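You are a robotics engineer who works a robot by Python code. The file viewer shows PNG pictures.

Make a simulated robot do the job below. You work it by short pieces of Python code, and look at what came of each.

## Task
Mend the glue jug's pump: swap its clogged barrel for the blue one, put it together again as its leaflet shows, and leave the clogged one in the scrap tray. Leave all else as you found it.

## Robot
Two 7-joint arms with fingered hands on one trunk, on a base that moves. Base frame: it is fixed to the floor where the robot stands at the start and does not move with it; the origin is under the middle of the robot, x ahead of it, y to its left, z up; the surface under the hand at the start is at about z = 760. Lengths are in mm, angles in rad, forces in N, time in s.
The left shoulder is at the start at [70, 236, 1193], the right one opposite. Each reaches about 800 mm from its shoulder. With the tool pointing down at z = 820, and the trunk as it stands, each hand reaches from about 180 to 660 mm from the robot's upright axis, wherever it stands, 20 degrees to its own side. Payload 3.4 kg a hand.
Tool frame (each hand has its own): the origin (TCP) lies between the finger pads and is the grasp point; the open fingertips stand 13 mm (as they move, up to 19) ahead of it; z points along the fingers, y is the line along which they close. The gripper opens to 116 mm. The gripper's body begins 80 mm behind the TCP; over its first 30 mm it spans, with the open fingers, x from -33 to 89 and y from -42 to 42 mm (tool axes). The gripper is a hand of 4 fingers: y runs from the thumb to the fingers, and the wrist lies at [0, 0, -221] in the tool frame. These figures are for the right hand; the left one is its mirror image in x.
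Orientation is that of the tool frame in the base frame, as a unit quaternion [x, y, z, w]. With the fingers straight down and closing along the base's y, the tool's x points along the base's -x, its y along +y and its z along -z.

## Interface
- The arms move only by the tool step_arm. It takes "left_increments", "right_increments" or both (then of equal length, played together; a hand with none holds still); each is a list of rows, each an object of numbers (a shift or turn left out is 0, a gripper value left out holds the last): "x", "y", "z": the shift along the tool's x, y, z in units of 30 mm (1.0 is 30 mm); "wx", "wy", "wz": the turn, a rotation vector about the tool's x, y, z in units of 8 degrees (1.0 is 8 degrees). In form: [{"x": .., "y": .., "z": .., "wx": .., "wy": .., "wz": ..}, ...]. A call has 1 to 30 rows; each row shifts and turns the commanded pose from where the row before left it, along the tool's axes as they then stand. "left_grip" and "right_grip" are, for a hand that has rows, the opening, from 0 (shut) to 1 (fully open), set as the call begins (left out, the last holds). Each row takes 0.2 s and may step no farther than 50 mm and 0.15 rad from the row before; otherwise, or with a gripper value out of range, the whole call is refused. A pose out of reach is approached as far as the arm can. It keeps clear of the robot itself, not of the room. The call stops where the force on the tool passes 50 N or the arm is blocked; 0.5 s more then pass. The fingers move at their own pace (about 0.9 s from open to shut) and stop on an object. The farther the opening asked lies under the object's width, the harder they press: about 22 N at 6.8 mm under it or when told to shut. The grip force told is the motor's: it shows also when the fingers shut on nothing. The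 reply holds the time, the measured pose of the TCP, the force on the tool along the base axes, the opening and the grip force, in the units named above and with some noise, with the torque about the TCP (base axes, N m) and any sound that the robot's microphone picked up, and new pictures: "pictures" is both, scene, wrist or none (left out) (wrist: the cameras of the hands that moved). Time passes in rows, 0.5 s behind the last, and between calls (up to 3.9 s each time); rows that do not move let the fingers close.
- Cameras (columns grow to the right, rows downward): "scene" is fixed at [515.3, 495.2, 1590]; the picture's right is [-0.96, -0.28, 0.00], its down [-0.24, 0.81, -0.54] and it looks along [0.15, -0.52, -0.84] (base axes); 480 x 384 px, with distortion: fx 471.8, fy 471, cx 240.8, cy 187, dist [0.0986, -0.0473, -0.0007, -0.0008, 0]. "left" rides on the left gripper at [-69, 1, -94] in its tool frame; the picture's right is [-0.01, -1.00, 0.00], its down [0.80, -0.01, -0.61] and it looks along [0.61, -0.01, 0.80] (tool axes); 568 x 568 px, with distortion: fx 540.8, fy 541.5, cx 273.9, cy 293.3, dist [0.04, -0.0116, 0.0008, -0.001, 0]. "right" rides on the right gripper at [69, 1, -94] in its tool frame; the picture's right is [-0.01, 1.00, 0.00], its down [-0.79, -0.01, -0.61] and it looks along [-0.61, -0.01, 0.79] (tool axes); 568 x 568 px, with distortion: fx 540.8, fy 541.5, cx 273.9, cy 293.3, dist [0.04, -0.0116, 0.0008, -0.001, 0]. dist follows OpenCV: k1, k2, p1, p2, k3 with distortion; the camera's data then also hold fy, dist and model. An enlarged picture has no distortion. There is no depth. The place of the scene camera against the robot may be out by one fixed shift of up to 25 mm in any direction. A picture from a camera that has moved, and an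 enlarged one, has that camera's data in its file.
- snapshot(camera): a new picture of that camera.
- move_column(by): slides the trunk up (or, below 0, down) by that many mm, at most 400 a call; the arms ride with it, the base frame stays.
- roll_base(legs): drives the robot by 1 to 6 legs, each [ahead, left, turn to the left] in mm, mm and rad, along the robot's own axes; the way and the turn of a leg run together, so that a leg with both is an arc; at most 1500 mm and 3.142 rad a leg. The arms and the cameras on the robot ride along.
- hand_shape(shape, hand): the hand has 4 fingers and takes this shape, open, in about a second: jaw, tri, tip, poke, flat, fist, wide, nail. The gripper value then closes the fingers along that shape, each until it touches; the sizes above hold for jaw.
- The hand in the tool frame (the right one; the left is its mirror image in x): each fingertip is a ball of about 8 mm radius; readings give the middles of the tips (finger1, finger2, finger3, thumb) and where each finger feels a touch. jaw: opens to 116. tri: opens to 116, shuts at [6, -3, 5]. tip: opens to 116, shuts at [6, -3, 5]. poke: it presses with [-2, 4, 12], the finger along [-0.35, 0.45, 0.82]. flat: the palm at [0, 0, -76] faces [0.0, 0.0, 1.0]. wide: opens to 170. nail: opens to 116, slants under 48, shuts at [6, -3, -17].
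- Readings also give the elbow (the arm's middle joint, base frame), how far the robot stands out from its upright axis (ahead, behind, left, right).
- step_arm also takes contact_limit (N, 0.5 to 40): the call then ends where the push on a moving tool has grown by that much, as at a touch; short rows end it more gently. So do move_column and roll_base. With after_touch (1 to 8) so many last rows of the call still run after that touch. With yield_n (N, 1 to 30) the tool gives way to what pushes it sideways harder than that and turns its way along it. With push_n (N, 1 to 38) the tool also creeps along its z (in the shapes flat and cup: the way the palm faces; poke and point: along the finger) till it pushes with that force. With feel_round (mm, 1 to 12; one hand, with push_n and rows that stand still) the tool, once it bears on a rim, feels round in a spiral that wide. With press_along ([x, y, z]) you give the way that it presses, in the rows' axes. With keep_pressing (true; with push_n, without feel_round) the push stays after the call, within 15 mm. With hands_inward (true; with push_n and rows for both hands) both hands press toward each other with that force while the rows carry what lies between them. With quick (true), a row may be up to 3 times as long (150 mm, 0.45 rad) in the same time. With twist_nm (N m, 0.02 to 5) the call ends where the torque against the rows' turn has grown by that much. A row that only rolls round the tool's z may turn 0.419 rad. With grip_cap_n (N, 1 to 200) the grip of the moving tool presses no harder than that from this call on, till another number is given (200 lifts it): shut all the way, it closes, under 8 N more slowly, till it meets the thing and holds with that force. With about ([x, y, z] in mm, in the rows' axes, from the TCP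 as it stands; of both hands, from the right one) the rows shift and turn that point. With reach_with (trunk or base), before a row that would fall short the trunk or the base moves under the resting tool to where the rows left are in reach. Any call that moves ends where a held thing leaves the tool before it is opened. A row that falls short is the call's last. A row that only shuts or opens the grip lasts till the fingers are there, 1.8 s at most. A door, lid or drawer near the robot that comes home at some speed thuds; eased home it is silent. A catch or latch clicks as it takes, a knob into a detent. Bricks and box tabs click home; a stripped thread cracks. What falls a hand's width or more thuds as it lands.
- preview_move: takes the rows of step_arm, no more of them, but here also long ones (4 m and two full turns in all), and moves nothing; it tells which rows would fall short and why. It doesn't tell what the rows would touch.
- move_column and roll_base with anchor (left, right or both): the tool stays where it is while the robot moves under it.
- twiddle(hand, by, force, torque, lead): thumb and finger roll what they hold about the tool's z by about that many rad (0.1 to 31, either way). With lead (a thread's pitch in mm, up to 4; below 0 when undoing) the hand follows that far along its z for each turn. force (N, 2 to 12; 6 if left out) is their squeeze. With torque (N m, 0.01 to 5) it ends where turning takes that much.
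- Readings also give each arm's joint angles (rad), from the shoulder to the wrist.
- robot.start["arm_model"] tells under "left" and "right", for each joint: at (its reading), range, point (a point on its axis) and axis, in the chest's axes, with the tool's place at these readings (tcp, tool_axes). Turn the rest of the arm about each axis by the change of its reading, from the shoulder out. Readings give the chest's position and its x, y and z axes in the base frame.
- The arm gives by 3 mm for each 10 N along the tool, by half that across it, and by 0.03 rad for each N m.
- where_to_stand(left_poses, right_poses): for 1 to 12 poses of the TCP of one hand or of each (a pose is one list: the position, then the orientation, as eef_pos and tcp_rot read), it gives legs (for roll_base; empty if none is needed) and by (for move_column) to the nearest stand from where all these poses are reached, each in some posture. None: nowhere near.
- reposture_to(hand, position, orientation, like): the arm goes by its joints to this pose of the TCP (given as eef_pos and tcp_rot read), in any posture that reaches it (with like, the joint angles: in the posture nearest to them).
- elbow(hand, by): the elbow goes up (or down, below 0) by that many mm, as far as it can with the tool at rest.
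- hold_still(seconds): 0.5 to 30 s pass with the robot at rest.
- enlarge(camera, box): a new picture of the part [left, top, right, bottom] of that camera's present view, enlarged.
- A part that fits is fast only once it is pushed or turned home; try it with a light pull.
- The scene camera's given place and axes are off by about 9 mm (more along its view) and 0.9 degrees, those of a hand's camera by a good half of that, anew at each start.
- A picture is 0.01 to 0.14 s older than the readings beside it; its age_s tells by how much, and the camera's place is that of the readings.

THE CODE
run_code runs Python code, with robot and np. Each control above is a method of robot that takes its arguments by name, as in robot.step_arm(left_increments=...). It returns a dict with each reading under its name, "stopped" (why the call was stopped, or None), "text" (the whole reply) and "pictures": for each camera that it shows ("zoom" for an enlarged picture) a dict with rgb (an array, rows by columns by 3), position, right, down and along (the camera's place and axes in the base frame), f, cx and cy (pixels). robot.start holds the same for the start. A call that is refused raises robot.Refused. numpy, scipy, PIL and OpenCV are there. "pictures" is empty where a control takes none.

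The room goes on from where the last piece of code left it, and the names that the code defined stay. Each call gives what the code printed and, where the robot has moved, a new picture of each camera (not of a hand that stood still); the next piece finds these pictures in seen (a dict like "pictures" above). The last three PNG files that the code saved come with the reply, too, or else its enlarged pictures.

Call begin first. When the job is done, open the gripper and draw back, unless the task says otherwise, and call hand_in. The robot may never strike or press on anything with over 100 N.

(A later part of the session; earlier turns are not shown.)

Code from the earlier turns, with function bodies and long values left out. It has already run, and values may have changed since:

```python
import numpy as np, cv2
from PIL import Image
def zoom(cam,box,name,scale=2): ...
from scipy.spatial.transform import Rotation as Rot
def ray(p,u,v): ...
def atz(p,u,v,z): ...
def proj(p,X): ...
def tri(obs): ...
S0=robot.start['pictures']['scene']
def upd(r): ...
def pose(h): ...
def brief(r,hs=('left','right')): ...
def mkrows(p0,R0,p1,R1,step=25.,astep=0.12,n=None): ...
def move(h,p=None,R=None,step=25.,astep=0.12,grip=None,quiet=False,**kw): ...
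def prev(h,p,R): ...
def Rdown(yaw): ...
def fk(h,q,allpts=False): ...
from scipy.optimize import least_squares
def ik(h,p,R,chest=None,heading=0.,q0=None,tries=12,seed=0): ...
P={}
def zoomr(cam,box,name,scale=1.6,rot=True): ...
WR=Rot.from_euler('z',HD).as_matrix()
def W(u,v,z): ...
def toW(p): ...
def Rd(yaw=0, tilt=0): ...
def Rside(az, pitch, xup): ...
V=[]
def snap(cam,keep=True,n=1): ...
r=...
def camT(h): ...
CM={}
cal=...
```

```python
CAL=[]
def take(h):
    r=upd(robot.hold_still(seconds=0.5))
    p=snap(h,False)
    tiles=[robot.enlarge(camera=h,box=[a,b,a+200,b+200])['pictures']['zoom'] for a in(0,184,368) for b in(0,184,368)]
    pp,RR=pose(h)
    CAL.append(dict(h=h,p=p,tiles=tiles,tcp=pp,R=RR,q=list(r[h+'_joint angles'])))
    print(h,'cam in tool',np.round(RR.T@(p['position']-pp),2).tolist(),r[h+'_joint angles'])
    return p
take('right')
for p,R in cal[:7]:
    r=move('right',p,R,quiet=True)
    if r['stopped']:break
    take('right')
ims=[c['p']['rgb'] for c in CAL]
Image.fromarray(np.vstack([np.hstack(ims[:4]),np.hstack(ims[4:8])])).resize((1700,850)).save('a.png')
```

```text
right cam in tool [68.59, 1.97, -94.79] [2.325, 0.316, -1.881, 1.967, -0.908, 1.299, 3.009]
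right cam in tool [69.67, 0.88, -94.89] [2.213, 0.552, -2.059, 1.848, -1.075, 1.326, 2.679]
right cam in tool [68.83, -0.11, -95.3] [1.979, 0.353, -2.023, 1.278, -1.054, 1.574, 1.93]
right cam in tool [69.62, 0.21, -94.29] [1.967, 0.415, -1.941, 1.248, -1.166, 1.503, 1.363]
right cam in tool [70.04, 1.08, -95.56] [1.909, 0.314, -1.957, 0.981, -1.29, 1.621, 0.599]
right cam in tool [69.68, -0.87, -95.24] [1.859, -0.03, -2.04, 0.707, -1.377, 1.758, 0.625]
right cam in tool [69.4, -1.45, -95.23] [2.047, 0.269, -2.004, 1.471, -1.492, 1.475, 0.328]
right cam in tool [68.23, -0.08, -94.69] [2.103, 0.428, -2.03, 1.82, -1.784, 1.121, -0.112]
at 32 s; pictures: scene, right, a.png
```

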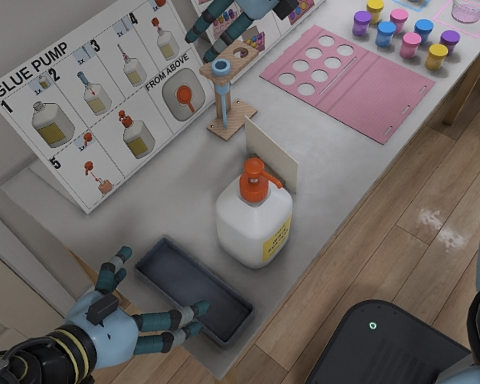

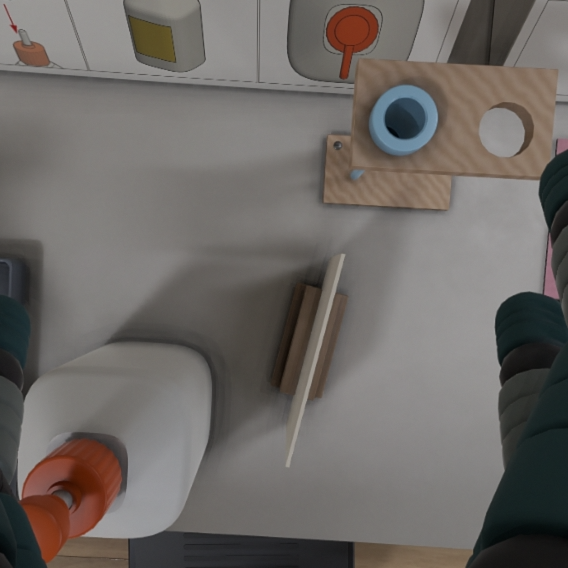

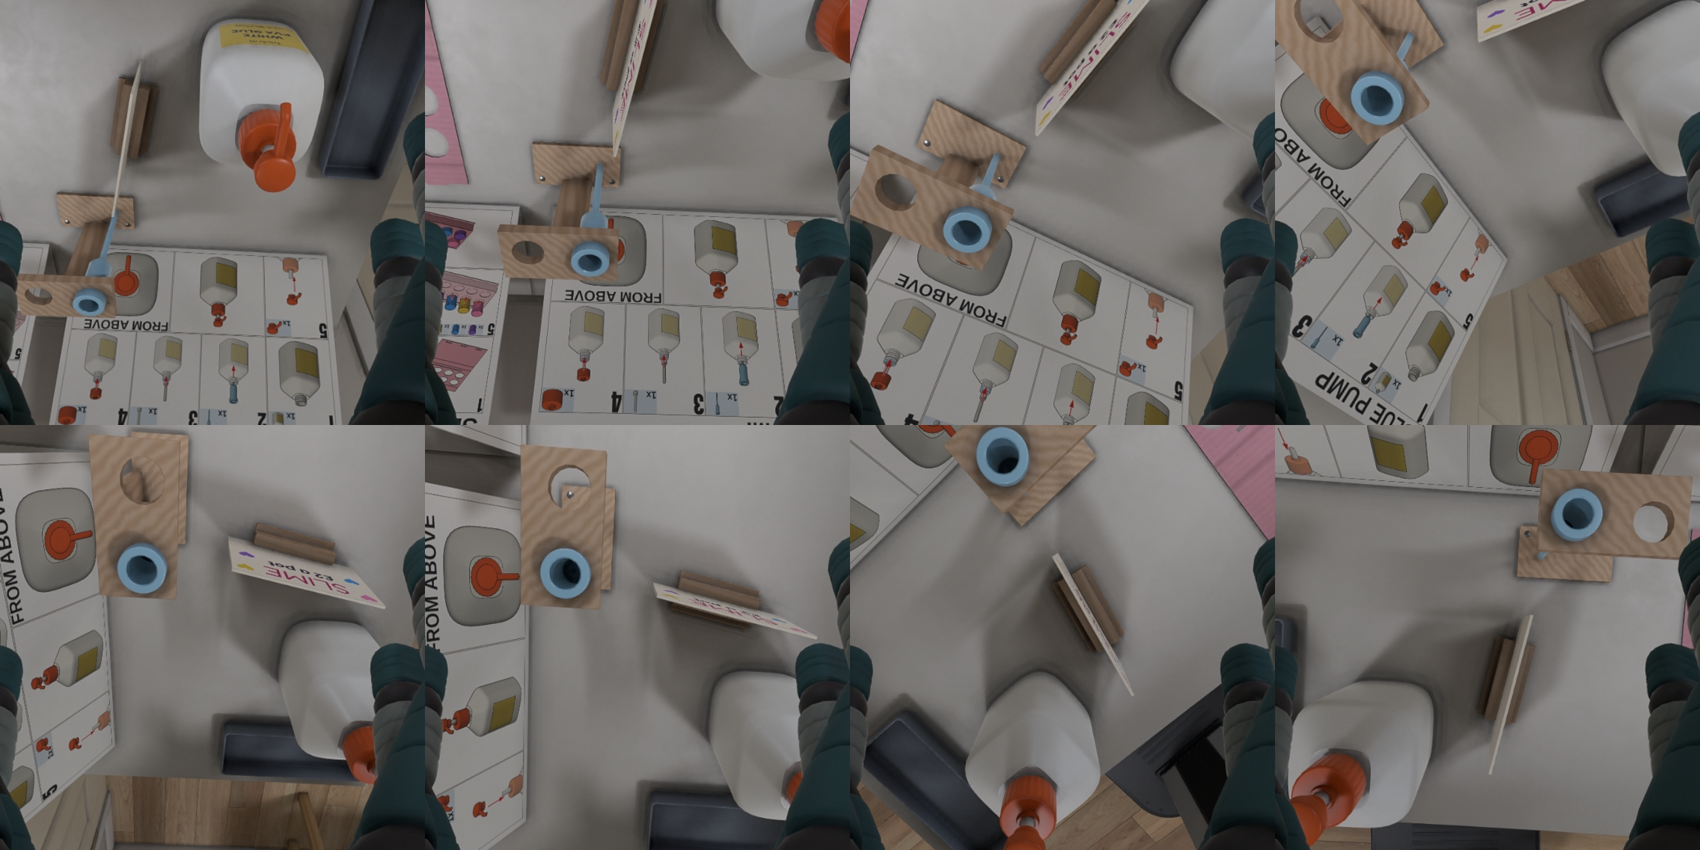

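```python
sift=cv2.SIFT_create(contrastThreshold=0.015)
def Cmat(p):
    C=np.stack([p['right'],p['down'],p['along']],1);U,_,Vt=np.linalg.svd(C);return U@Vt
def normxy(p,uv):
    fx=p['f']; fy=p.get('fy',fx)
    K=np.array([[fx,0,p['cx']],[0,fy,p['cy']],[0,0,1.]])
    d=p.get('dist',None)
    if d is None: d=np.zeros(5)
    return cv2.undistortPoints(np.array(uv,float).reshape(-1,1,2),K,np.array(d,float))[:,0]
def feats(c):
    XY=[];D=[]
    for t in c['tiles']:
        g=cv2.cvtColor(t['rgb'],cv2.COLOR_RGB2GRAY);g=cv2.GaussianBlur(g,(0,0),0.8)
        k,d=sift.detectAndCompute(g,None)
        if d is None:continue
        XY.append(normxy(t,[np.array(a.pt)-0.25 for a in k]));D.append(d)
    XY=np.vstack(XY);D=np.vstack(D)
    u=XY[:,0]*540.8+273.9;v=XY[:,1]*541.5+293.3
    ok=~(((u<55)&(v>280))|((u>465)&(v>280))|((u>530)&(v>140)))
    D=np.sqrt(D/D.sum(1,keepdims=True)).astype(np.float32)
    return XY[ok],D[ok]
for c in CAL:
    if 'xy' not in c: c['xy'],c['D']=feats(c)
print([len(c['xy']) for c in CAL])
def pairmatch(a,b):
    m=cv2.BFMatcher().knnMatch(a['D'],b['D'],k=2)
    m=np.array([(x.queryIdx,x.trainIdx) for x,y in m if x.distance<0.8*y.distance])
    if len(m)==0:return m
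    da=np.c_[a['xy'][m[:,0]],np.ones(len(m))]@Cmat(a['p']).T;db=np.c_[b['xy'][m[:,1]],np.ones(len(m))]@Cmat(b['p']).T
    n=np.cross(da,db);base=b['p']['position']-a['p']['position']
    e=(n@base)/np.linalg.norm(n,axis=1)
    s=np.einsum('ij,ij->i',np.cross(base,db),n)/np.einsum('ij,ij->i',n,n)
    X=a['p']['position']+da*s[:,None]
    ok=(abs(e)<14)&(X[:,2]>735)&(X[:,2]<1080)&(s>100)&(s<800)
    m=m[ok]
    if len(m)<12:return m[:0]
    E,inl=cv2.findEssentialMat(a['xy'][m[:,0]],b['xy'][m[:,1]],np.eye(3),cv2.RANSAC,0.999,0.6/540)
    return m[inl[:,0]>0]
M={}
for i in range(len(CAL)):
    for j in range(i+1,len(CAL)):
        M[i,j]=pairmatch(CAL[i],CAL[j])
print({k:len(v) for k,v in M.items()})
print({a:b for a,b in CAL[0]['tiles'][0].items() if a!='rgb'})
```

```text
[1935, 1616, 1524, 1500, 1144, 781, 700, 517]
{(0, 1): 357, (0, 2): 281, (0, 3): 271, (0, 4): 116, (0, 5): 104, (0, 6): 23, (0, 7): 77, (1, 2): 279, (1, 3): 216, (1, 4): 92, (1, 5): 70, (1, 6): 21, (1, 7): 24, (2, 3): 311, (2, 4): 157, (2, 5): 143, (2, 6): 12, (2, 7): 32, (3, 4): 186, (3, 5): 124, (3, 6): 0, (3, 7): 32, (4, 5): 170, (4, 6): 23, (4, 7): 63, (5, 6): 23, (5, 7): 66, (6, 7): 36}
{'position': array([ 450.6,   91.5, 1277. ]), 'right': array([ 0.3,  0.9, -0. ]), 'down': array([ 0.7, -0.3,  0.6]), 'along': array([ 0.6, -0.2, -0.8]), 'f': 1552.9, 'cx': 777.3, 'cy': 832.8, 'age_s': 0.043}
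at 32 s; pictures: none, as the robot has not moved
```

```python
def resid(poses,M,CAL):
    out=[]
    for (i,j),m in M.items():
        if len(m)<20:continue
        m=m[np.linspace(0,len(m)-1,min(len(m),80)).astype(int)]
        pa,Ca=poses[i];pb,Cb=poses[j]
        da=np.c_[CAL[i]['xy'][m[:,0]],np.ones(len(m))]@Ca.T;db=np.c_[CAL[j]['xy'][m[:,1]],np.ones(len(m))]@Cb.T
        n=np.cross(da,db);base=pb-pa
        out.append((n@base)/np.linalg.norm(n,axis=1))
    return np.concatenate(out)
def mk(x,mode,free=False):
    ps=[]
    for i,c in enumerate(CAL):
        if mode=='cam': p0,C0=c['p']['position'],Cmat(c['p'])
        elif mode=='tcp': C0=Cmat(c['p']); p0=c['tcp']+c['R']@np.array([69,1,-94.])
        elif mode=='tcpR': C0=c['R']@CM['right'][1]; p0=c['tcp']+c['R']@np.array([69,1,-94.])
        p=p0+C0@x[:3];C=C0@Rot.from_rotvec(x[3:6]/300).as_matrix()
        if free:
            y=x[6+6*i:12+6*i];p=p+y[:3];C=Rot.from_rotvec(y[3:]/300).as_matrix()@C
        ps.append((p,C))
    return ps
np.set_printoptions(precision=2,suppress=True)
SOL={}
for mode in('cam','tcp','tcpR'):
    s=least_squares(lambda x:resid(mk(x,mode),M,CAL),np.zeros(6),loss='soft_l1',f_scale=0.3)
    print(mode,s.x,'med',np.median(abs(s.fun)))
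    x0=np.r_[s.x,np.zeros(6*len(CAL))]
    s=least_squares(lambda x:np.r_[resid(mk(x,mode,True),M,CAL),0.3*x[6:],0.03*x[:6]],x0,loss='soft_l1',f_scale=0.3)
    print('  free',s.x[:6],'med',np.median(abs(s.fun)),'\n',s.x[6:].reshape(-1,6));SOL[mode]=s.x
```

```text
cam [ 3.78  0.88 -2.34 -2.13 -0.05  0.44] med 0.3507149708270035
  free [ 2.53 -1.46 22.1  -1.95  1.8  -2.12] med 0.07709309746141657 
 [[  5.15 -11.21  -2.06   0.47   0.62   0.15]
 [  0.9   -0.11  -1.32  -0.21  -0.22   0.21]
 [ -0.45   0.03   1.82  -0.25   0.42  -0.18]
 [ -4.88  -2.27  -1.24   0.41  -0.15  -0.1 ]
 [ -0.33   2.51  -1.46  -0.33   0.11   0.16]
 [ -0.89   3.18   1.4    0.11  -0.12  -0.17]
 [  1.4   -0.27   0.99   0.    -0.28   0.08]
 [ -0.1    0.39   2.16   0.14   1.18  -0.04]]
tcp [ 1.59 -0.64 -6.21 -3.98  1.01  0.15] med 0.42062639452122497
  free [ 1.48  0.46 16.58 -1.83  2.22 -3.14] med 0.07766865170419196 
 [[  5.83 -10.12  -2.18   0.5    0.53   0.18]
 [  0.89   0.01  -1.4   -0.15  -0.31   0.25]
 [ -0.21  -0.22   1.77  -0.38   0.34  -0.19]
 [ -4.63  -1.85  -1.89   0.52   0.02  -0.06]
 [ -1.41   2.45  -0.86  -0.36   0.29   0.16]
 [ -0.61   2.01   1.66  -0.03  -0.24  -0.16]
 [  2.46  -0.16   1.1    0.03  -0.29   0.09]
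 [ -0.06   0.45   1.3    0.33   1.27   0.01]]
tcpR [ 0.92 -1.05 -5.02 -3.45  1.18  0.01] med 0.30754483123944887
  free [ 1.34  0.45 16.85 -1.97  2.49 -3.98] med 0.07776695988029664 
 [[  5.56 -10.23  -2.31   0.67   0.57  -0.2 ]
 [  0.84  -0.01  -1.46  -0.18  -0.46   0.27]
 [ -0.19  -0.2    1.74  -0.63   0.41  -0.13]
 [ -4.62  -1.87  -1.91   0.53  -0.01  -0.16]
 [ -1.33   2.5   -0.79   0.37   0.1    0.47]
 [ -0.64   2.08   1.66  -0.69   0.17  -0.2 ]
 [  2.45  -0.15   1.09   0.11  -0.27  -0.42]
 [ -0.05   0.43   1.27   0.2    0.86   0.83]]
at 32 s; pictures: none, as the robot has not moved
```

```python
def resid(poses,M,CAL):
    out=[]
    for (i,j),m in M.items():
        if len(m)<20:continue
        m=m[np.linspace(0,len(m)-1,min(len(m),80)).astype(int)]
        pa,Ca=poses[i];pb,Cb=poses[j]
        da=np.c_[CAL[i]['xy'][m[:,0]],np.ones(len(m))]@Ca.T;db=np.c_[CAL[j]['xy'][m[:,1]],np.ones(len(m))]@Cb.T
        b=pb-pa;b=b/np.linalg.norm(b)
        e=np.cross(da,db)@b
        ga=np.cross(db,b)@Ca;gb=np.cross(b,da)@Cb
        out.append(540*e/np.sqrt((ga[:,:2]**2).sum(1)+(gb[:,:2]**2).sum(1)))
    return np.concatenate(out)
for mode in('cam','tcp','tcpR'):
    s=least_squares(lambda x:resid(mk(x,mode),M,CAL),np.zeros(6),loss='cauchy',f_scale=0.3)
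    print(mode,s.x,'med',np.median(abs(s.fun)))
    x0=np.r_[s.x,np.zeros(6*len(CAL))]
    def fun(x):
        r=resid(mk(x,mode,True),M,CAL)
        r=np.sign(r)*np.sqrt(np.log1p((r/0.2)**2))
        return np.r_[r,x[6:]/0.7,x[:3]/5,x[3:6]/3]
    s=least_squares(fun,x0)
    print('  free',s.x[:6],'med',np.median(abs(resid(mk(s.x,mode,True),M,CAL))),'rms',s.x[6:].reshape(-1,6).std(0),'\n',s.x[6:].reshape(-1,6));SOL[mode]=s.x
    print('  sd',np.sqrt(np.diag(np.linalg.inv(s.jac.T@s.jac)))[:6])
```

```text
cam [ 4.04  0.59 -1.94 -2.21 -0.23  0.57] med 0.25045574178804064
  free [ 2.44 -0.19 -2.3  -2.47  0.55  0.19] med 0.06143235899610531 rms [0.4  0.28 0.57 0.23 0.27 0.14] 
 [[-0.1  -0.12  0.58  0.15  0.21 -0.02]
 [-0.01  0.1  -0.36 -0.12 -0.14  0.21]
 [ 0.4  -0.14 -0.24 -0.17 -0.14 -0.13]
 [-0.48 -0.4   0.06  0.05 -0.46 -0.12]
 [ 0.36  0.35 -1.18 -0.56 -0.04  0.13]
 [ 0.24  0.44  0.19  0.19  0.26 -0.24]
 [-0.77 -0.31  0.15 -0.16 -0.18 -0.06]
 [ 0.36  0.08  0.81 -0.25  0.43 -0.03]]
  sd [0.59 0.77 2.19 0.36 0.49 0.97]
tcp [ 2.47 -0.57 -5.89 -4.07  0.59  0.14] med 0.27584710876417756
  free [ 0.87  0.94 -5.35 -2.31  1.44 -1.75] med 0.06156091140005 rms [0.39 0.19 0.4  0.29 0.3  0.14] 
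 [[ 0.11  0.04  0.46  0.34  0.11  0.12]
 [-0.13  0.08 -0.35  0.03 -0.22  0.29]
 [ 0.65 -0.26 -0.17 -0.38 -0.23 -0.12]
 [-0.49 -0.13 -0.5   0.25 -0.1  -0.07]
 [-0.54  0.36 -0.47 -0.6   0.24  0.15]
 [ 0.5  -0.08  0.55 -0.09 -0.05 -0.18]
 [ 0.01 -0.19  0.36 -0.06 -0.33  0.02]
 [-0.11  0.19  0.12  0.09  0.65  0.03]]
  sd [0.59 0.77 2.19 0.36 0.49 0.97]
tcpR [ 1.08 -0.89 -5.36 -3.39  1.08  0.14] med 0.22312875128999587
  free [ 0.78  0.88 -5.13 -2.4   1.59 -2.28] med 0.061795598463329146 rms [0.4  0.2  0.38 0.37 0.27 0.4 ] 
 [[ 0.03  0.    0.43  0.48  0.17 -0.26]
 [-0.07  0.1  -0.32 -0.04 -0.33  0.28]
 [ 0.7  -0.26 -0.18 -0.61 -0.18 -0.07]
 [-0.49 -0.16 -0.49  0.26 -0.18 -0.2 ]
 [-0.58  0.35 -0.42  0.18  0.02  0.42]
 [ 0.47 -0.05  0.53 -0.64  0.42 -0.25]
 [-0.02 -0.19  0.32  0.07 -0.23 -0.49]
 [-0.05  0.22  0.13 -0.1   0.39  0.79]]
  sd [0.59 0.78 2.2  0.36 0.49 0.98]
at 32 s; pictures: none, as the robot has not moved
```

```python
COR={'right':SOL['cam'][:6].copy(),'left':np.zeros(6),'scene':np.zeros(6)}
def cor(p,cam='right'):
    x=COR[cam];C0=Cmat(p);C=C0@Rot.from_rotvec(x[3:6]/300).as_matrix()
    q=dict(p);q['position']=np.array(p['position'])+C0@x[:3];q['right'],q['down'],q['along']=C.T
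    return q
def circ(c,r,n=72,Rm=None):
    a=np.linspace(0,2*np.pi,n,endpoint=False);pts=np.stack([np.cos(a),np.sin(a),0*a],1)*r
    if Rm is not None: pts=pts@Rm.T
    return np.array(c)+pts
def overlay(p,curves,scale=1.5,rot=False,box=None):
    im=cv2.resize(p['rgb'],None,fx=scale,fy=scale,interpolation=cv2.INTER_CUBIC)
    for c in curves:
        for u,v in (proj(p,c)+0.5)*scale-0.5:
            if abs(u)<5000 and abs(v)<5000: cv2.circle(im,(int(u*16),int(v*16)),16,(0,255,0),-1,cv2.LINE_AA,4)
    if box is not None:
        b=(np.array(box)*scale).astype(int);im=im[max(b[1],0):b[3],max(b[0],0):b[2]]
    if rot: im=im[::-1,::-1]
    return im
C=[cor(c['p']) for c in CAL]
k=568/425
obs=[(C[0],120,404),(C[1],(590-425)*k,262*k),(C[2],(966-850)*k,229*k),(C[3],(1377-1275)*k,98*k),(C[4],141*k,(569-425)*k),(C[5],(565-425)*k,(573-425)*k),(C[7],404,119)]
X,e=tri(obs);print('blue top',X,toW(X),e);BT=X
obs=[(C[0],51,394),(C[1],(528-425)*k,252*k),(C[2],(896-850)*k,191*k),(C[4],140*k,(481-425)*k),(C[5],(570-425)*k,(486-425)*k),(C[7],506,130)]
X,e=tri(obs);print('hole',X,toW(X),e);HO=X
X,e=tri([(C[0],90,296.5),(C[1],(541.5-425)*k,179*k),(C[2],(927-850)*k,142.5*k),(C[5],(570.5-425)*k,(494.5-425)*k)]);print('screw',toW(X),e)
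X,e=tri([(C[0],368,232),(cor(P['l1'],'left'),282,266)]);print('head top',toW(X),e);HT=X
for n,(u,v) in dict(a=(425,235),b=(508,238)).items():print(n,toW(atz(C[0],u,v,785)))
def tilefor(c,X):
    best=min(c['tiles'],key=lambda t:np.abs(proj(cor(t),X)[0]-284).max());return cor(best)
ims=[overlay(tilefor(CAL[i],BT),[circ(BT,17),circ(BT,10),circ(HO,14.5)],1) for i in(1,2,3,4,5,7)]
Image.fromarray(np.vstack([np.hstack(ims[:3]),np.hstack(ims[3:])])).save('a.png')
```

```text
blue top [ 760.67 -165.82  951.26] [ 647.57 -138.17  951.26] [0.97, 1.78, 1.76, 0.82, 1.1, 0.55, 0.48]
hole [ 735.59 -223.39  941.95] [ 643.09 -200.8   941.95] [0.21, 0.47, 1.14, 1.54, 1.38, 0.46]
screw [ 667.21 -219.19  766.56] [1.04, 0.99, 1.19, 0.5]
head top [ 427.35   56.24 1014.02] [1.45, 1.45]
a [572.5  162.83 785.  ]
b [576.91 251.23 785.  ]
at 32 s; pictures: a.png
```

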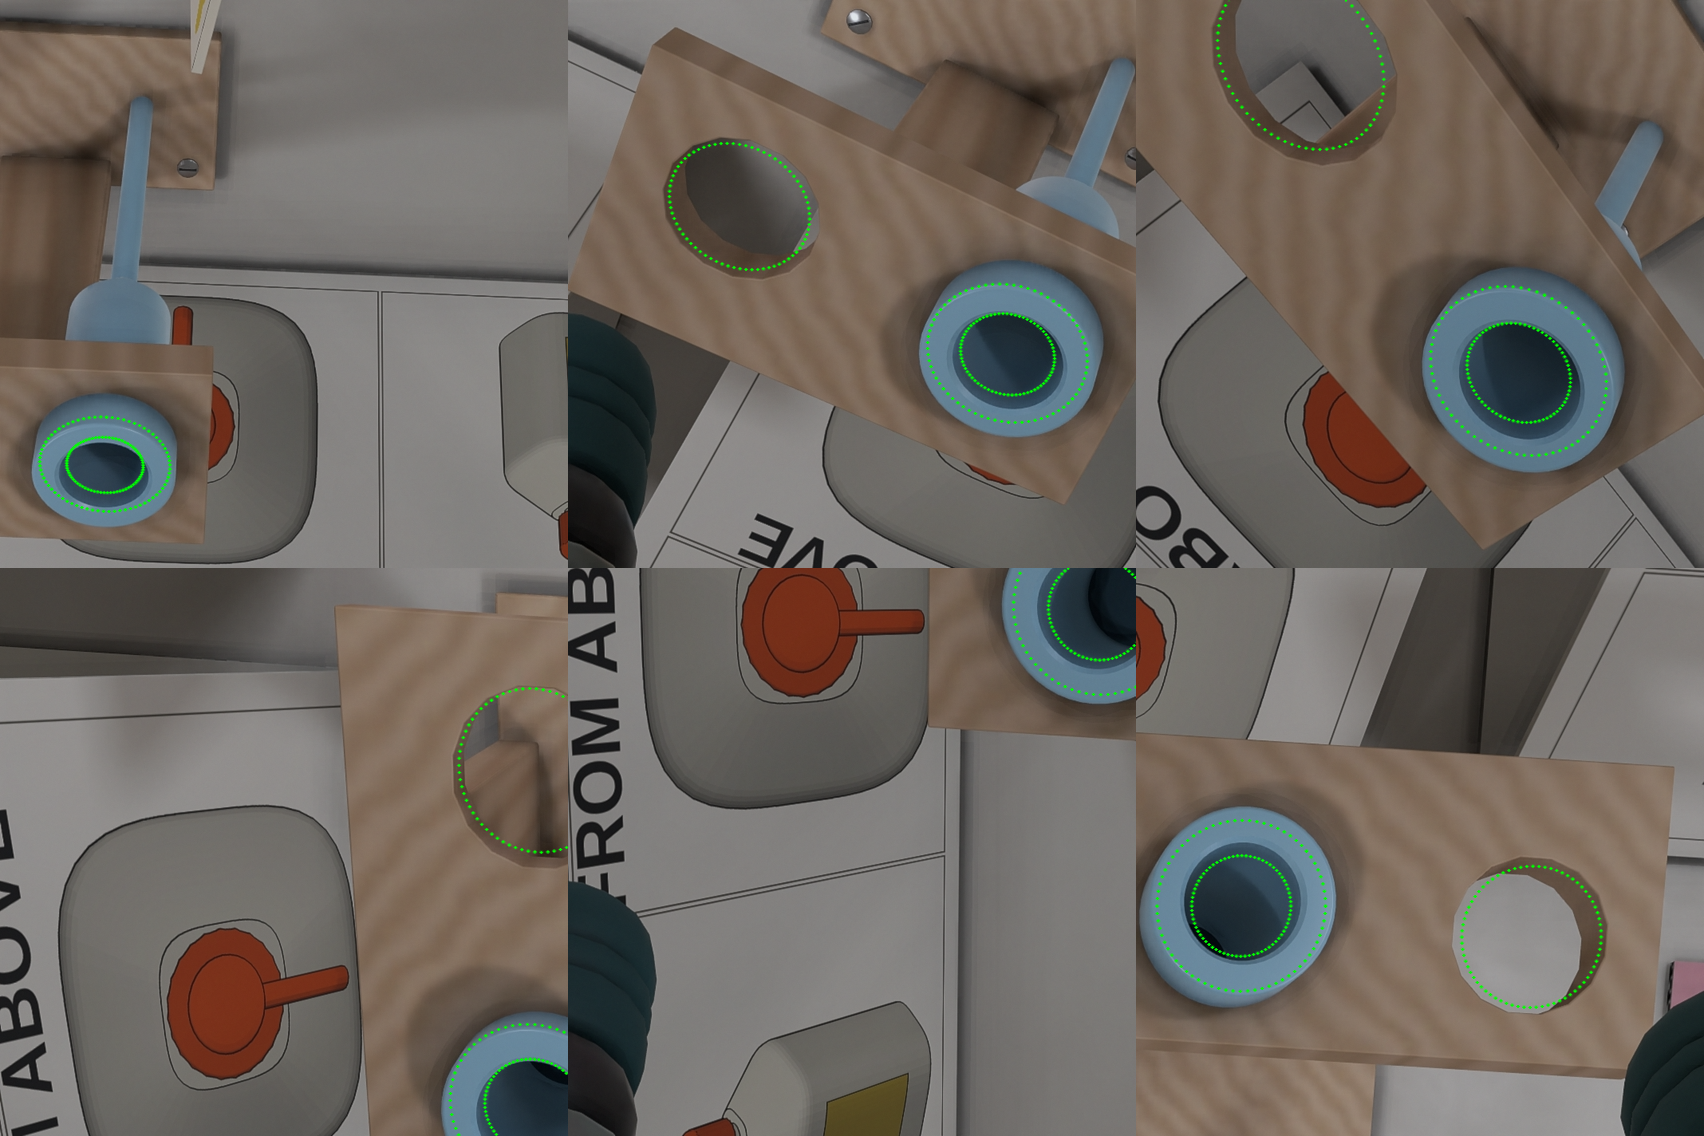

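```python
def lookpose(X,yaw,dist,tilt=0,h='right',pix=(274,230)):
    R=Rd(yaw,tilt);d=np.array([(pix[0]-273.9)/540.8,(pix[1]-293.3)/541.5,1]);d/=np.linalg.norm(d)
    t=CM[h][0]+CM[h][1]@d*dist
    return np.array(X)-R@t,R
def zoomat(cam,X,half,name=None):
    p=cor(snap(cam,False),cam);u,v=proj(p,X)[0]
    H,Wd=p['rgb'].shape[:2];hw=half;hh=half*H/Wd
    u=np.clip(u,hw,Wd-hw);v=np.clip(v,hh,H-hh)
    z=cor(robot.enlarge(camera=cam,box=[int(u-hw),int(v-hh),int(u+hw),int(v+hh)])['pictures']['zoom'],cam)
    return z
JV=[]
for yaw in(180,100,20):
    p,R=lookpose(W(427,56,985),yaw,230);print(toW(p))
    r=move('right',p,R,quiet=True)
    take('right')
    JV.append(zoomat('right',W(427,56,985),125))
def pumpcurves(u,v):
    return [circ(W(u,v,1012),15),circ(W(u,v,970),23),circ(W(u,v,940),23)]
Image.fromarray(np.hstack([overlay(z,pumpcurves(427.3,56.2),1) for z in JV])).save('a.png')
```

```text
[ 475.7    57.1  1088.02]
right cam in tool [70.01, 1.98, -95.04] [1.838, 0.033, -1.84, 1.307, -1.243, 1.396, -0.363]
[ 436.54    8.23 1088.02]
right cam in tool [70.06, 1.05, -95.7] [2.014, 0.206, -2.005, 1.655, -1.143, 1.227, 1.101]
[ 381.61   38.31 1088.02]
right cam in tool [68.91, -0.27, -95.0] [2.232, 0.061, -2.11, 1.787, -0.93, 1.045, 2.588]
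at 42 s; pictures: scene, right, a.png
```

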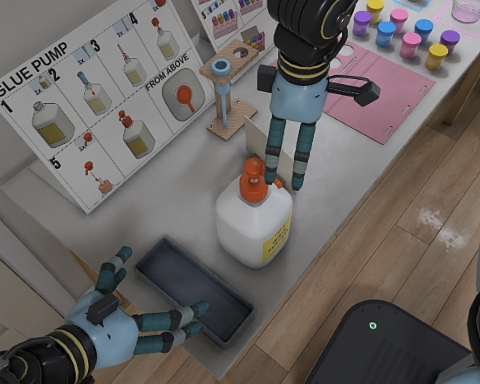

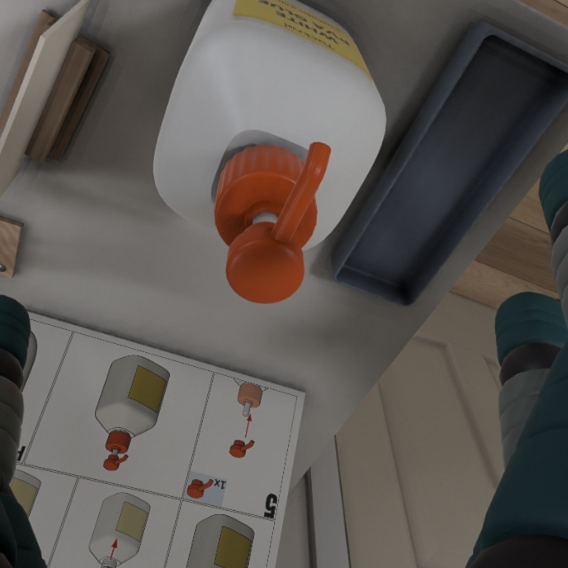

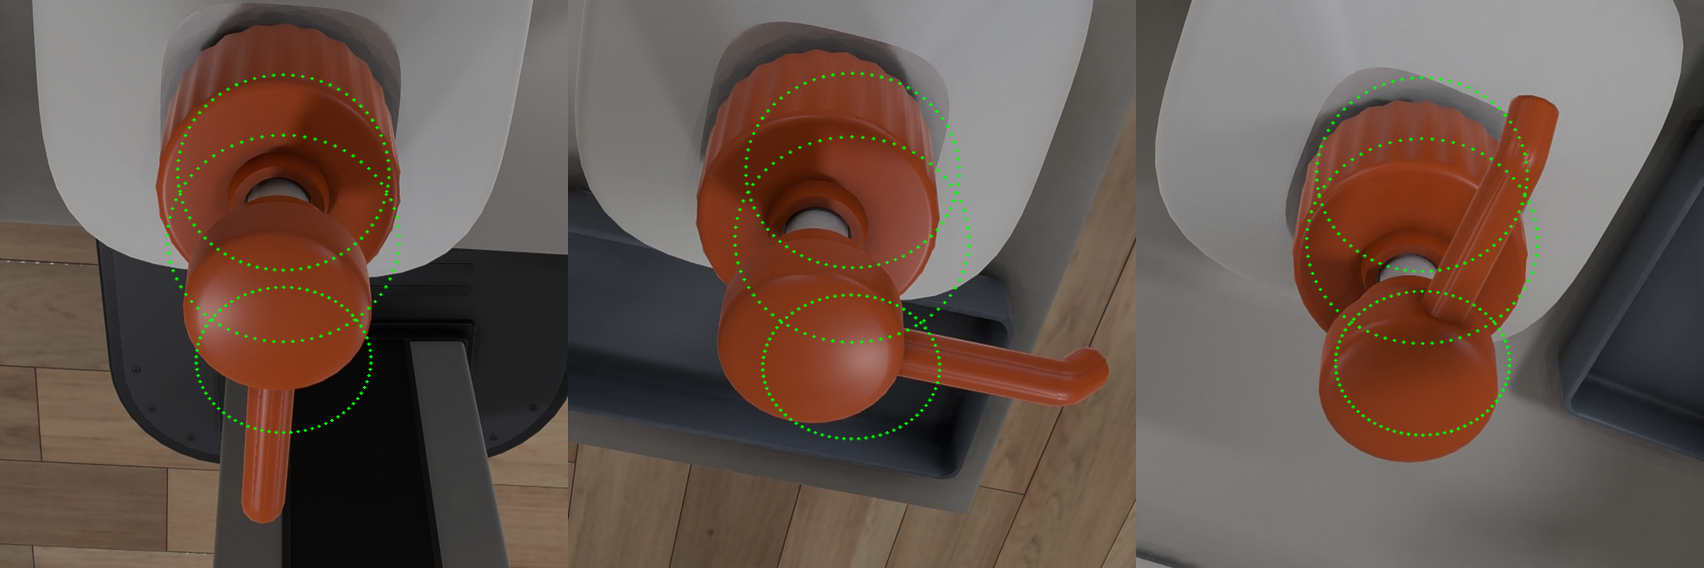

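```python
X,e=tri([(JV[0],277,311),(JV[1],811-568,346),(JV[2],1408-1136,389)]);print(toW(X),e)
X,e=tri([(JV[0],277,311),(JV[1],811-568,346),(JV[2],1408-1136,389),(C[0],368,232)]);print(toW(X),e);HT=X
ju,jv,jz=toW(X)
def onplane(p,u,v,pt,n):
    o,d=ray(p,u,v);return o+d*((pt-o)@n)/(d@n)
zl=P['z_l1']
def unz(x,y,s=1.6,N=568): return (N-1-((x+.5)/s-.5),N-1-((y+.5)/s-.5))
for n,(x,y) in dict(top=(362,69),hl=(231,130),hr=(492,130),hb=(232,168),nl=(272,200),nb=(272,272),nr=(452,272),rl=(313,330),rr=(411,330),bosst=(291,402),bossb=(280,440),cl=(162,455),cr=(561,458),cb=(162,693),neckl=(203,748),neckr=(517,748),tip=(768,208),tip2=(817,163)).items():
    print(n,toW(onplane(zl,*unz(x,y),HT,WR[:,1])))
for n,(x,y) in dict(l=(188,50),r=(385,50),l0=(186,0),r0=(386,0)).items():
    print(n,toW(onplane(P['l1'],x,y,HT+WR[:,1]*35,WR[:,1])))
Image.fromarray(np.hstack([overlay(z,[circ(W(ju,jv,jz),14),circ(W(ju,jv,jz-46),24),circ(W(ju,jv,jz-76),24)],1) for z in JV])).save('a.png')
Image.fromarray(np.hstack([c['p']['rgb'] for c in CAL[-3:]])).save('b.png')
```

```text
[ 434.91   56.47 1007.55] [0.71, 0.95, 0.72]
[ 434.54   56.99 1006.8 ] [0.22, 0.8, 1.53, 1.35]
top [ 426.15   56.99 1013.92]
hl [ 442.26   56.99 1006.23]
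hr [ 410.01   56.99 1006.55]
hb [ 442.08   56.99 1001.54]
nl [437.09  56.99 997.65]
nb [436.98  56.99 988.81]
nr [414.79  56.99 989.04]
rl [431.84  56.99 981.75]
rr [419.77  56.99 981.88]
bosst [434.45  56.99 972.91]
bossb [435.75  56.99 968.25]
cl [450.24  56.99 966.26]
cr [401.19  56.99 966.44]
cb [449.84  56.99 937.32]
neckl [444.72  56.99 930.73]
neckr [406.31  56.99 931.18]
tip [375.91  56.99 997.31]
tip2 [ 369.9    56.99 1002.9 ]
l [369.14  91.99 888.34]
r [484.25  91.99 886.8 ]
l0 [368.08  91.99 860.37]
r0 [484.13  91.99 858.73]
at 42 s; pictures: a.png, b.png
```

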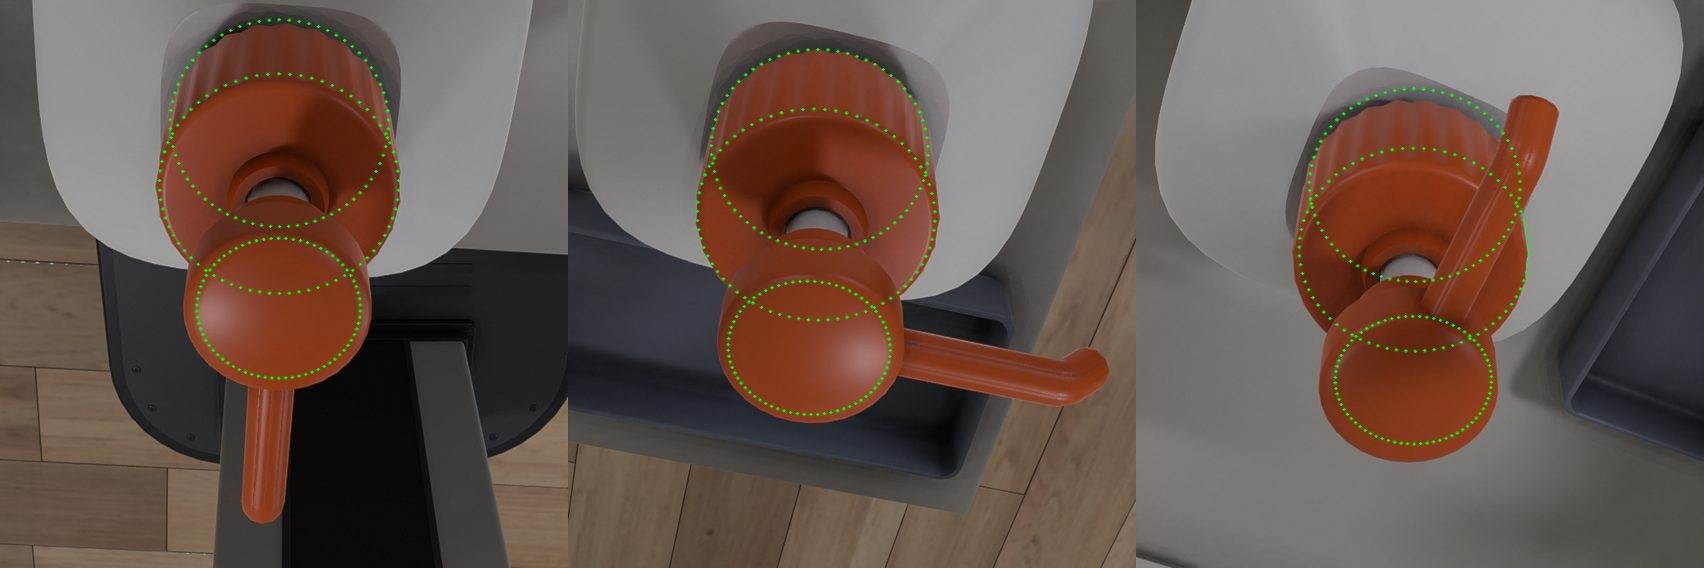

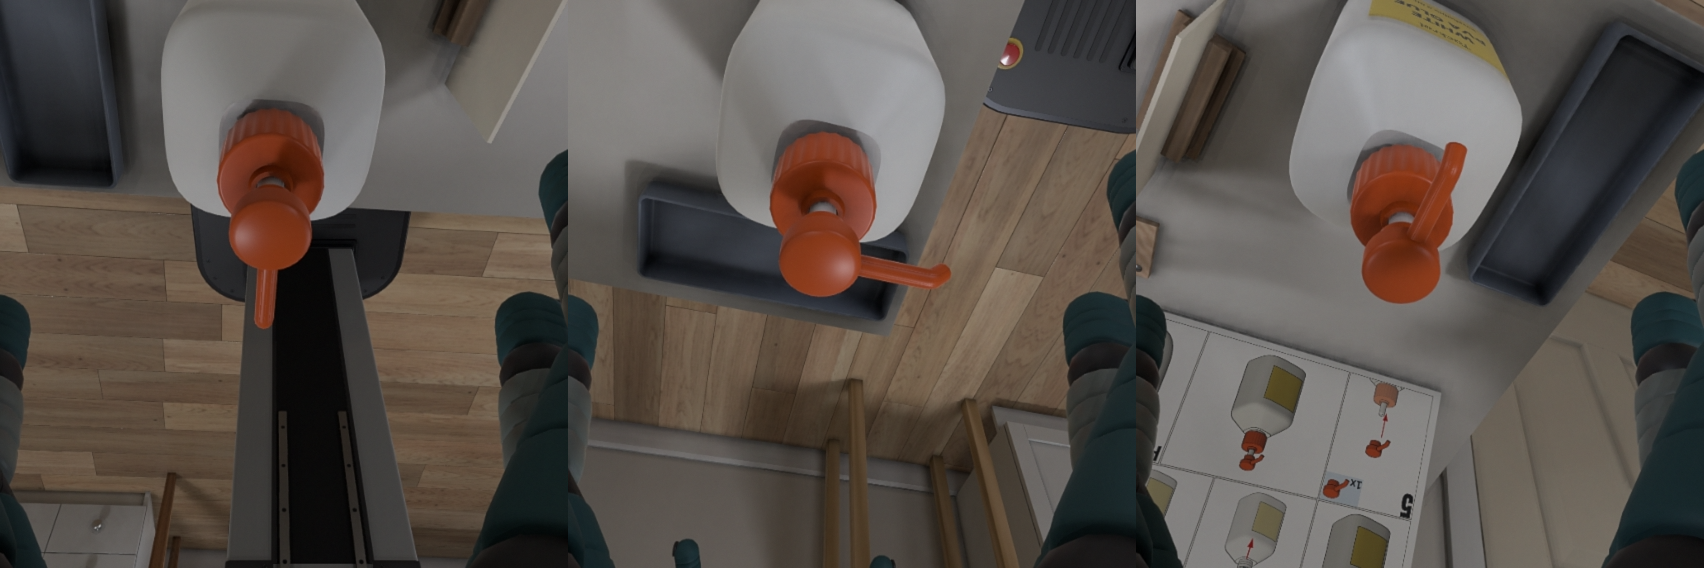

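```python
C=[cor(c['p']) for c in CAL]
JU,JVv,JT=434.7,56.7,1007.5
print('spout tip',[toW(x) if i==0 else x for i,x in enumerate(tri([(JV[0],262,503),(JV[1],1090-568,366),(JV[2],1533-1136,112)]))])
for n,(i,u,v,z) in dict(l=(-3,161,95,875),r=(-3,385,85,875),far=(-3,270,221,875),l2=(-2,716-568,150,875),r2=(-2,944-568,105,875)).items():print(n,toW(atz(C[i],u,v,z)))
# tray rim corners
for n,o in dict(farR=[(C[-2],638-568,190),(C[-1],1467-1136,281),(C[0],425,236)],farL=[(C[-2],638-568,281),(C[-1],1547-1136,306),(C[0],508,239)],nearR=[(C[-3],125,186),(C[-1],1617-1136,20)]).items():
    X,e=tri(o);print(n,toW(X),e)
r=upd(robot.hand_shape(shape='wide',hand='left'));print(r['left_fingertips'],r['left_opening'])
r=move('left',grip=0.7);r=upd(robot.hold_still(seconds=1));print(r['left_fingertips'],r['left_opening'])
def sq(a,b,n,z,rot=0):
    t=np.linspace(0,2*np.pi,120);x=a*np.sign(np.cos(t))*abs(np.cos(t))**(2/n);y=b*np.sign(np.sin(t))*abs(np.sin(t))**(2/n)
    c,s=np.cos(np.radians(rot)),np.sin(np.radians(rot))
    return np.array([W(JU+c*xx-s*yy,JVv+s*xx+c*yy,z) for xx,yy in zip(x,y)])
Image.fromarray(np.hstack([overlay(C[i],[sq(56,62,4,875,-3),sq(56,62,4,770,-3)],1) for i in(0,-3,-2)])).save('a.png')
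zoom('scene',[20,230,220,384],'b.png')
```

```text
spout tip [array([382.92,  59.99, 997.04]), [0.93, 1.41, 0.95]]
l [446.24 119.17 875.  ]
r [450.69  -7.17 875.  ]
far [364.13  58.5  875.  ]
l2 [497.52  76.86 875.  ]
r2 [371.57  28.5  875.  ]
farR [573.09 163.45 787.54] [1.79, 3.1, 1.32]
farL [575.   248.62 791.91] [1.63, 0.86, 1.03]
nearR [343.17 178.2  781.02] [0.19, 0.19]
[[-18.7, 92.7, -13.6], [19.3, 93.6, -13.7], [18.9, -93.6, -13.3], [-19.1, -93.6, -13.0]] 168.9
t=44.6 stopped=None
 left p=[ 693.1  322.4 1016.5] z=[-0.271, -0.777, -0.568] y=[-0.944, 0.329, 0.0] F=[-0.1  0.2  0.2] T=[-0.03, -0.01, -0.02] open=117.9 ff=0.3
   | left joints allow a turn about the tool's z of: [2.793, -3.142]
[[-19.1, 67.9, 3.9], [18.8, 67.6, 4.2], [19.0, -67.8, 3.1], [-19.3, -68.4, 3.9]] 117.6
at 46 s; pictures: scene, a.png, b.png
```

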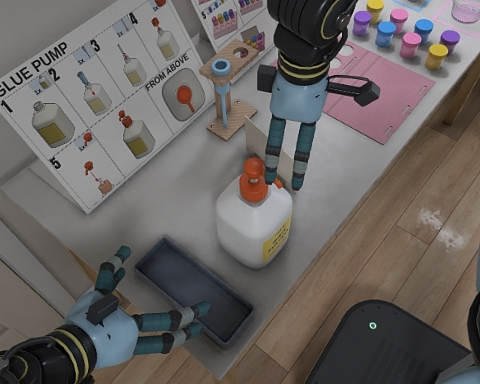

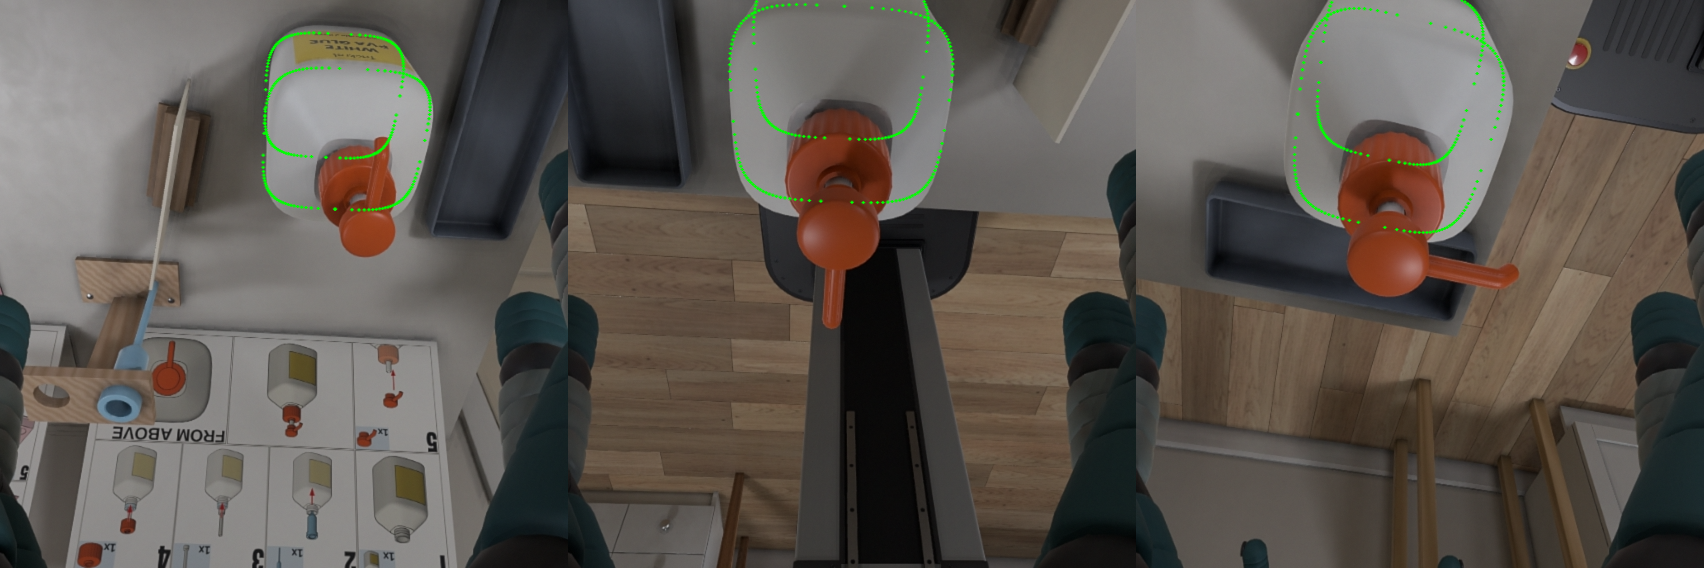

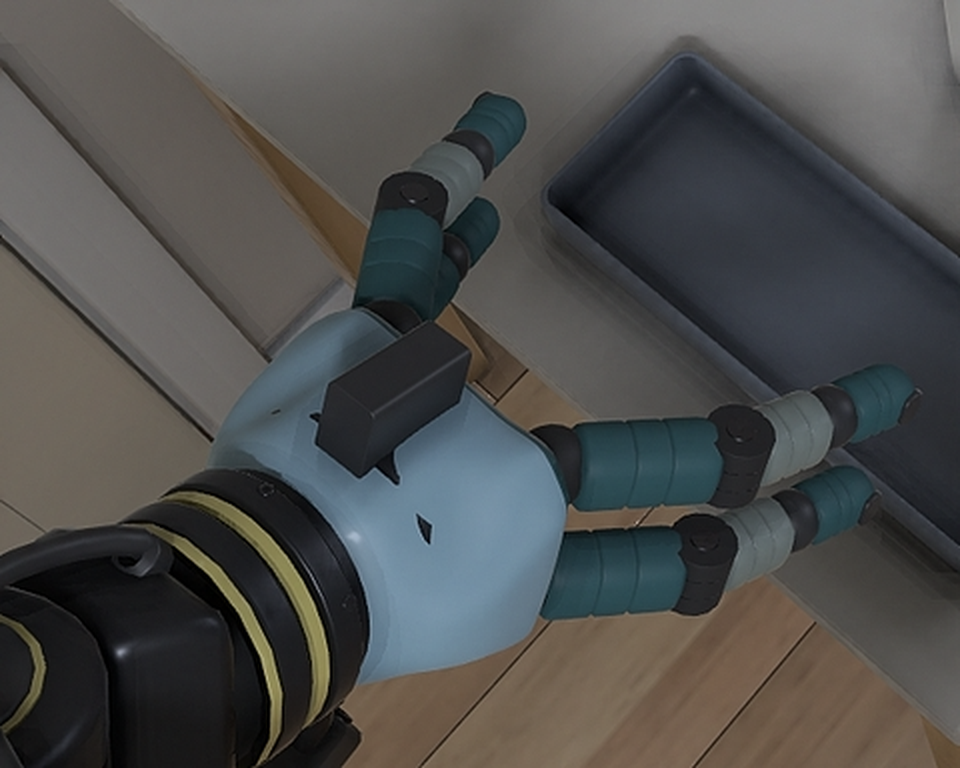

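```python
r=move('right',W(420,-60,1120),Rd(86.4),quiet=True)
for sh in('tri','tip','jaw'):
    upd(robot.hand_shape(shape=sh,hand='right'))
    for g in(0.5,0.27,0.1):
        r=upd(robot.step_arm(right_increments=[{}],right_grip=g));print(sh,g,r['right_opening'],r['right_fingertips'])
r=upd(robot.step_arm(right_increments=[{}],right_grip=0.55))
for n,p in dict(head=W(390,-200,780),col=W(480,-210,780),blue=W(647,-138,950),blueup=W(647,-138,1150),hole=W(643,-200,1150),jugup=W(435,57,1150)).items():
    print(n,ik('right',p,Rd(86.4),tries=3)[:1])
print(ik('left',W(436,77,845),Rside(-93.6,30,True),tries=4)[:1])
```

```text
tri 0.5 49.0 [[19.9, 31.5, 3.4], [-18.3, 32.7, 3.8], [-18.6, -31.5, 4.2], [18.7, -32.6, 4.3]]
tri 0.27 30.4 [[18.7, 20.6, 3.4], [-18.7, 21.3, 2.9], [-19.3, -21.3, 2.9], [18.6, -23.5, 3.0]]
tri 0.1 11.4 [[19.0, 12.0, 3.2], [-19.3, 11.7, 3.9], [-18.7, -11.2, 3.7], [18.6, -12.5, 4.0]]
tip 0.5 57.0 [[19.1, 37.8, 4.5], [-18.3, 36.5, 3.6], [-19.0, -36.4, 5.1], [19.8, -36.7, 5.3]]
tip 0.27 25.9 [[17.8, 14.6, 1.9], [-19.3, 15.1, 1.7], [-18.9, -14.5, 2.3], [19.0, -18.2, 2.6]]
tip 0.1 11.1 [[18.4, 14.0, 5.6], [-19.3, 12.1, 4.2], [-18.6, -12.8, 4.6], [19.4, -13.7, 4.8]]
jaw 0.5 57.6 [[19.6, 35.8, 4.9], [-18.6, 36.9, 5.1], [-19.0, -37.1, 4.9], [18.8, -36.9, 5.1]]
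jaw 0.27 29.9 [[19.3, 23.1, 4.1], [-19.5, 23.6, 3.9], [-19.7, -23.9, 5.1], [18.8, -24.4, 4.9]]
jaw 0.1 10.6 [[18.2, 8.0, 2.1], [-18.7, 8.0, 2.7], [-18.8, -9.4, 3.2], [19.3, -9.5, 2.5]]
head [(0.42, [1.26, 0.71, -2.14, 1.67, -1.97, 0.85, 1.24], array([ 330., -285., 1209.]))]
col [(0.6, [1.19, 0.58, -1.97, 1.26, -1.73, 0.91, 0.87], array([ 354., -259., 1191.]))]
blue []
blueup []
hole [(0.33, [1.75, 0.16, -1.74, 0.42, -1.37, 1.67, 0.32], array([ 438., -170., 1335.]))]
jugup [(0.49, [1.95, 0.09, -1.75, 1.45, -1.18, 1.48, 1.37], array([ 431., -146., 1388.]))]
[(1.06, [0.58, 0.67, -1.13, 1.24, -1.0, 0.95, -0.21], array([ 522.,  475., 1104.]))]
at 64 s; pictures: scene, right
```

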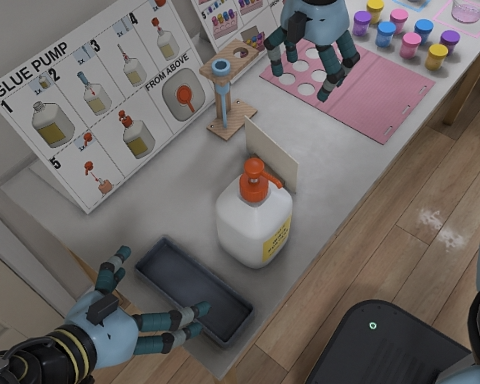

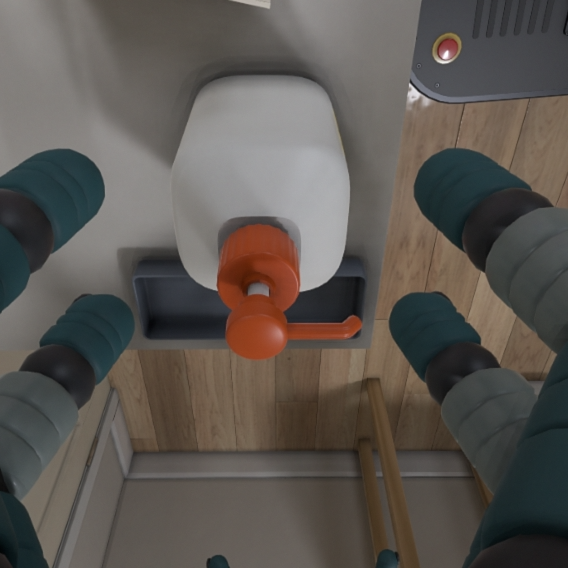

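```python
print('far leg foot',toW(atz(S0,114,305,0)),'table corners',toW(atz(S0,221,379,760)),toW(atz(S0,2,186,760)))
r=upd(robot.hand_shape(shape='jaw',hand='right'))
p,R=W(300,-20,1120),Rd(86.4,-15)
print(ik('right',p,R,tries=3)[:1])
r=move('right',p,R,grip=1.0)
print(r['stands out'])
```

```text
far leg foot [863.33 218.56   0.  ] table corners [314.92 294.28 760.  ] [905.42 256.12 760.  ]
[]
t=67.1 stopped=None
 right p=[ 470.6   59.3 1119.4] z=[-0.097, -0.238, -0.966] y=[-0.919, 0.393, -0.004] F=[ 0.4 -0.2  0.5] T=[0.01, 0.01, -0.01] open=115.9 ff=0.1
   | right joints allow a turn about the tool's z of: [1.92, -4.887]
[495.0, 263.0, 569.0, 315.0]
at 67 s; pictures: scene, right
```

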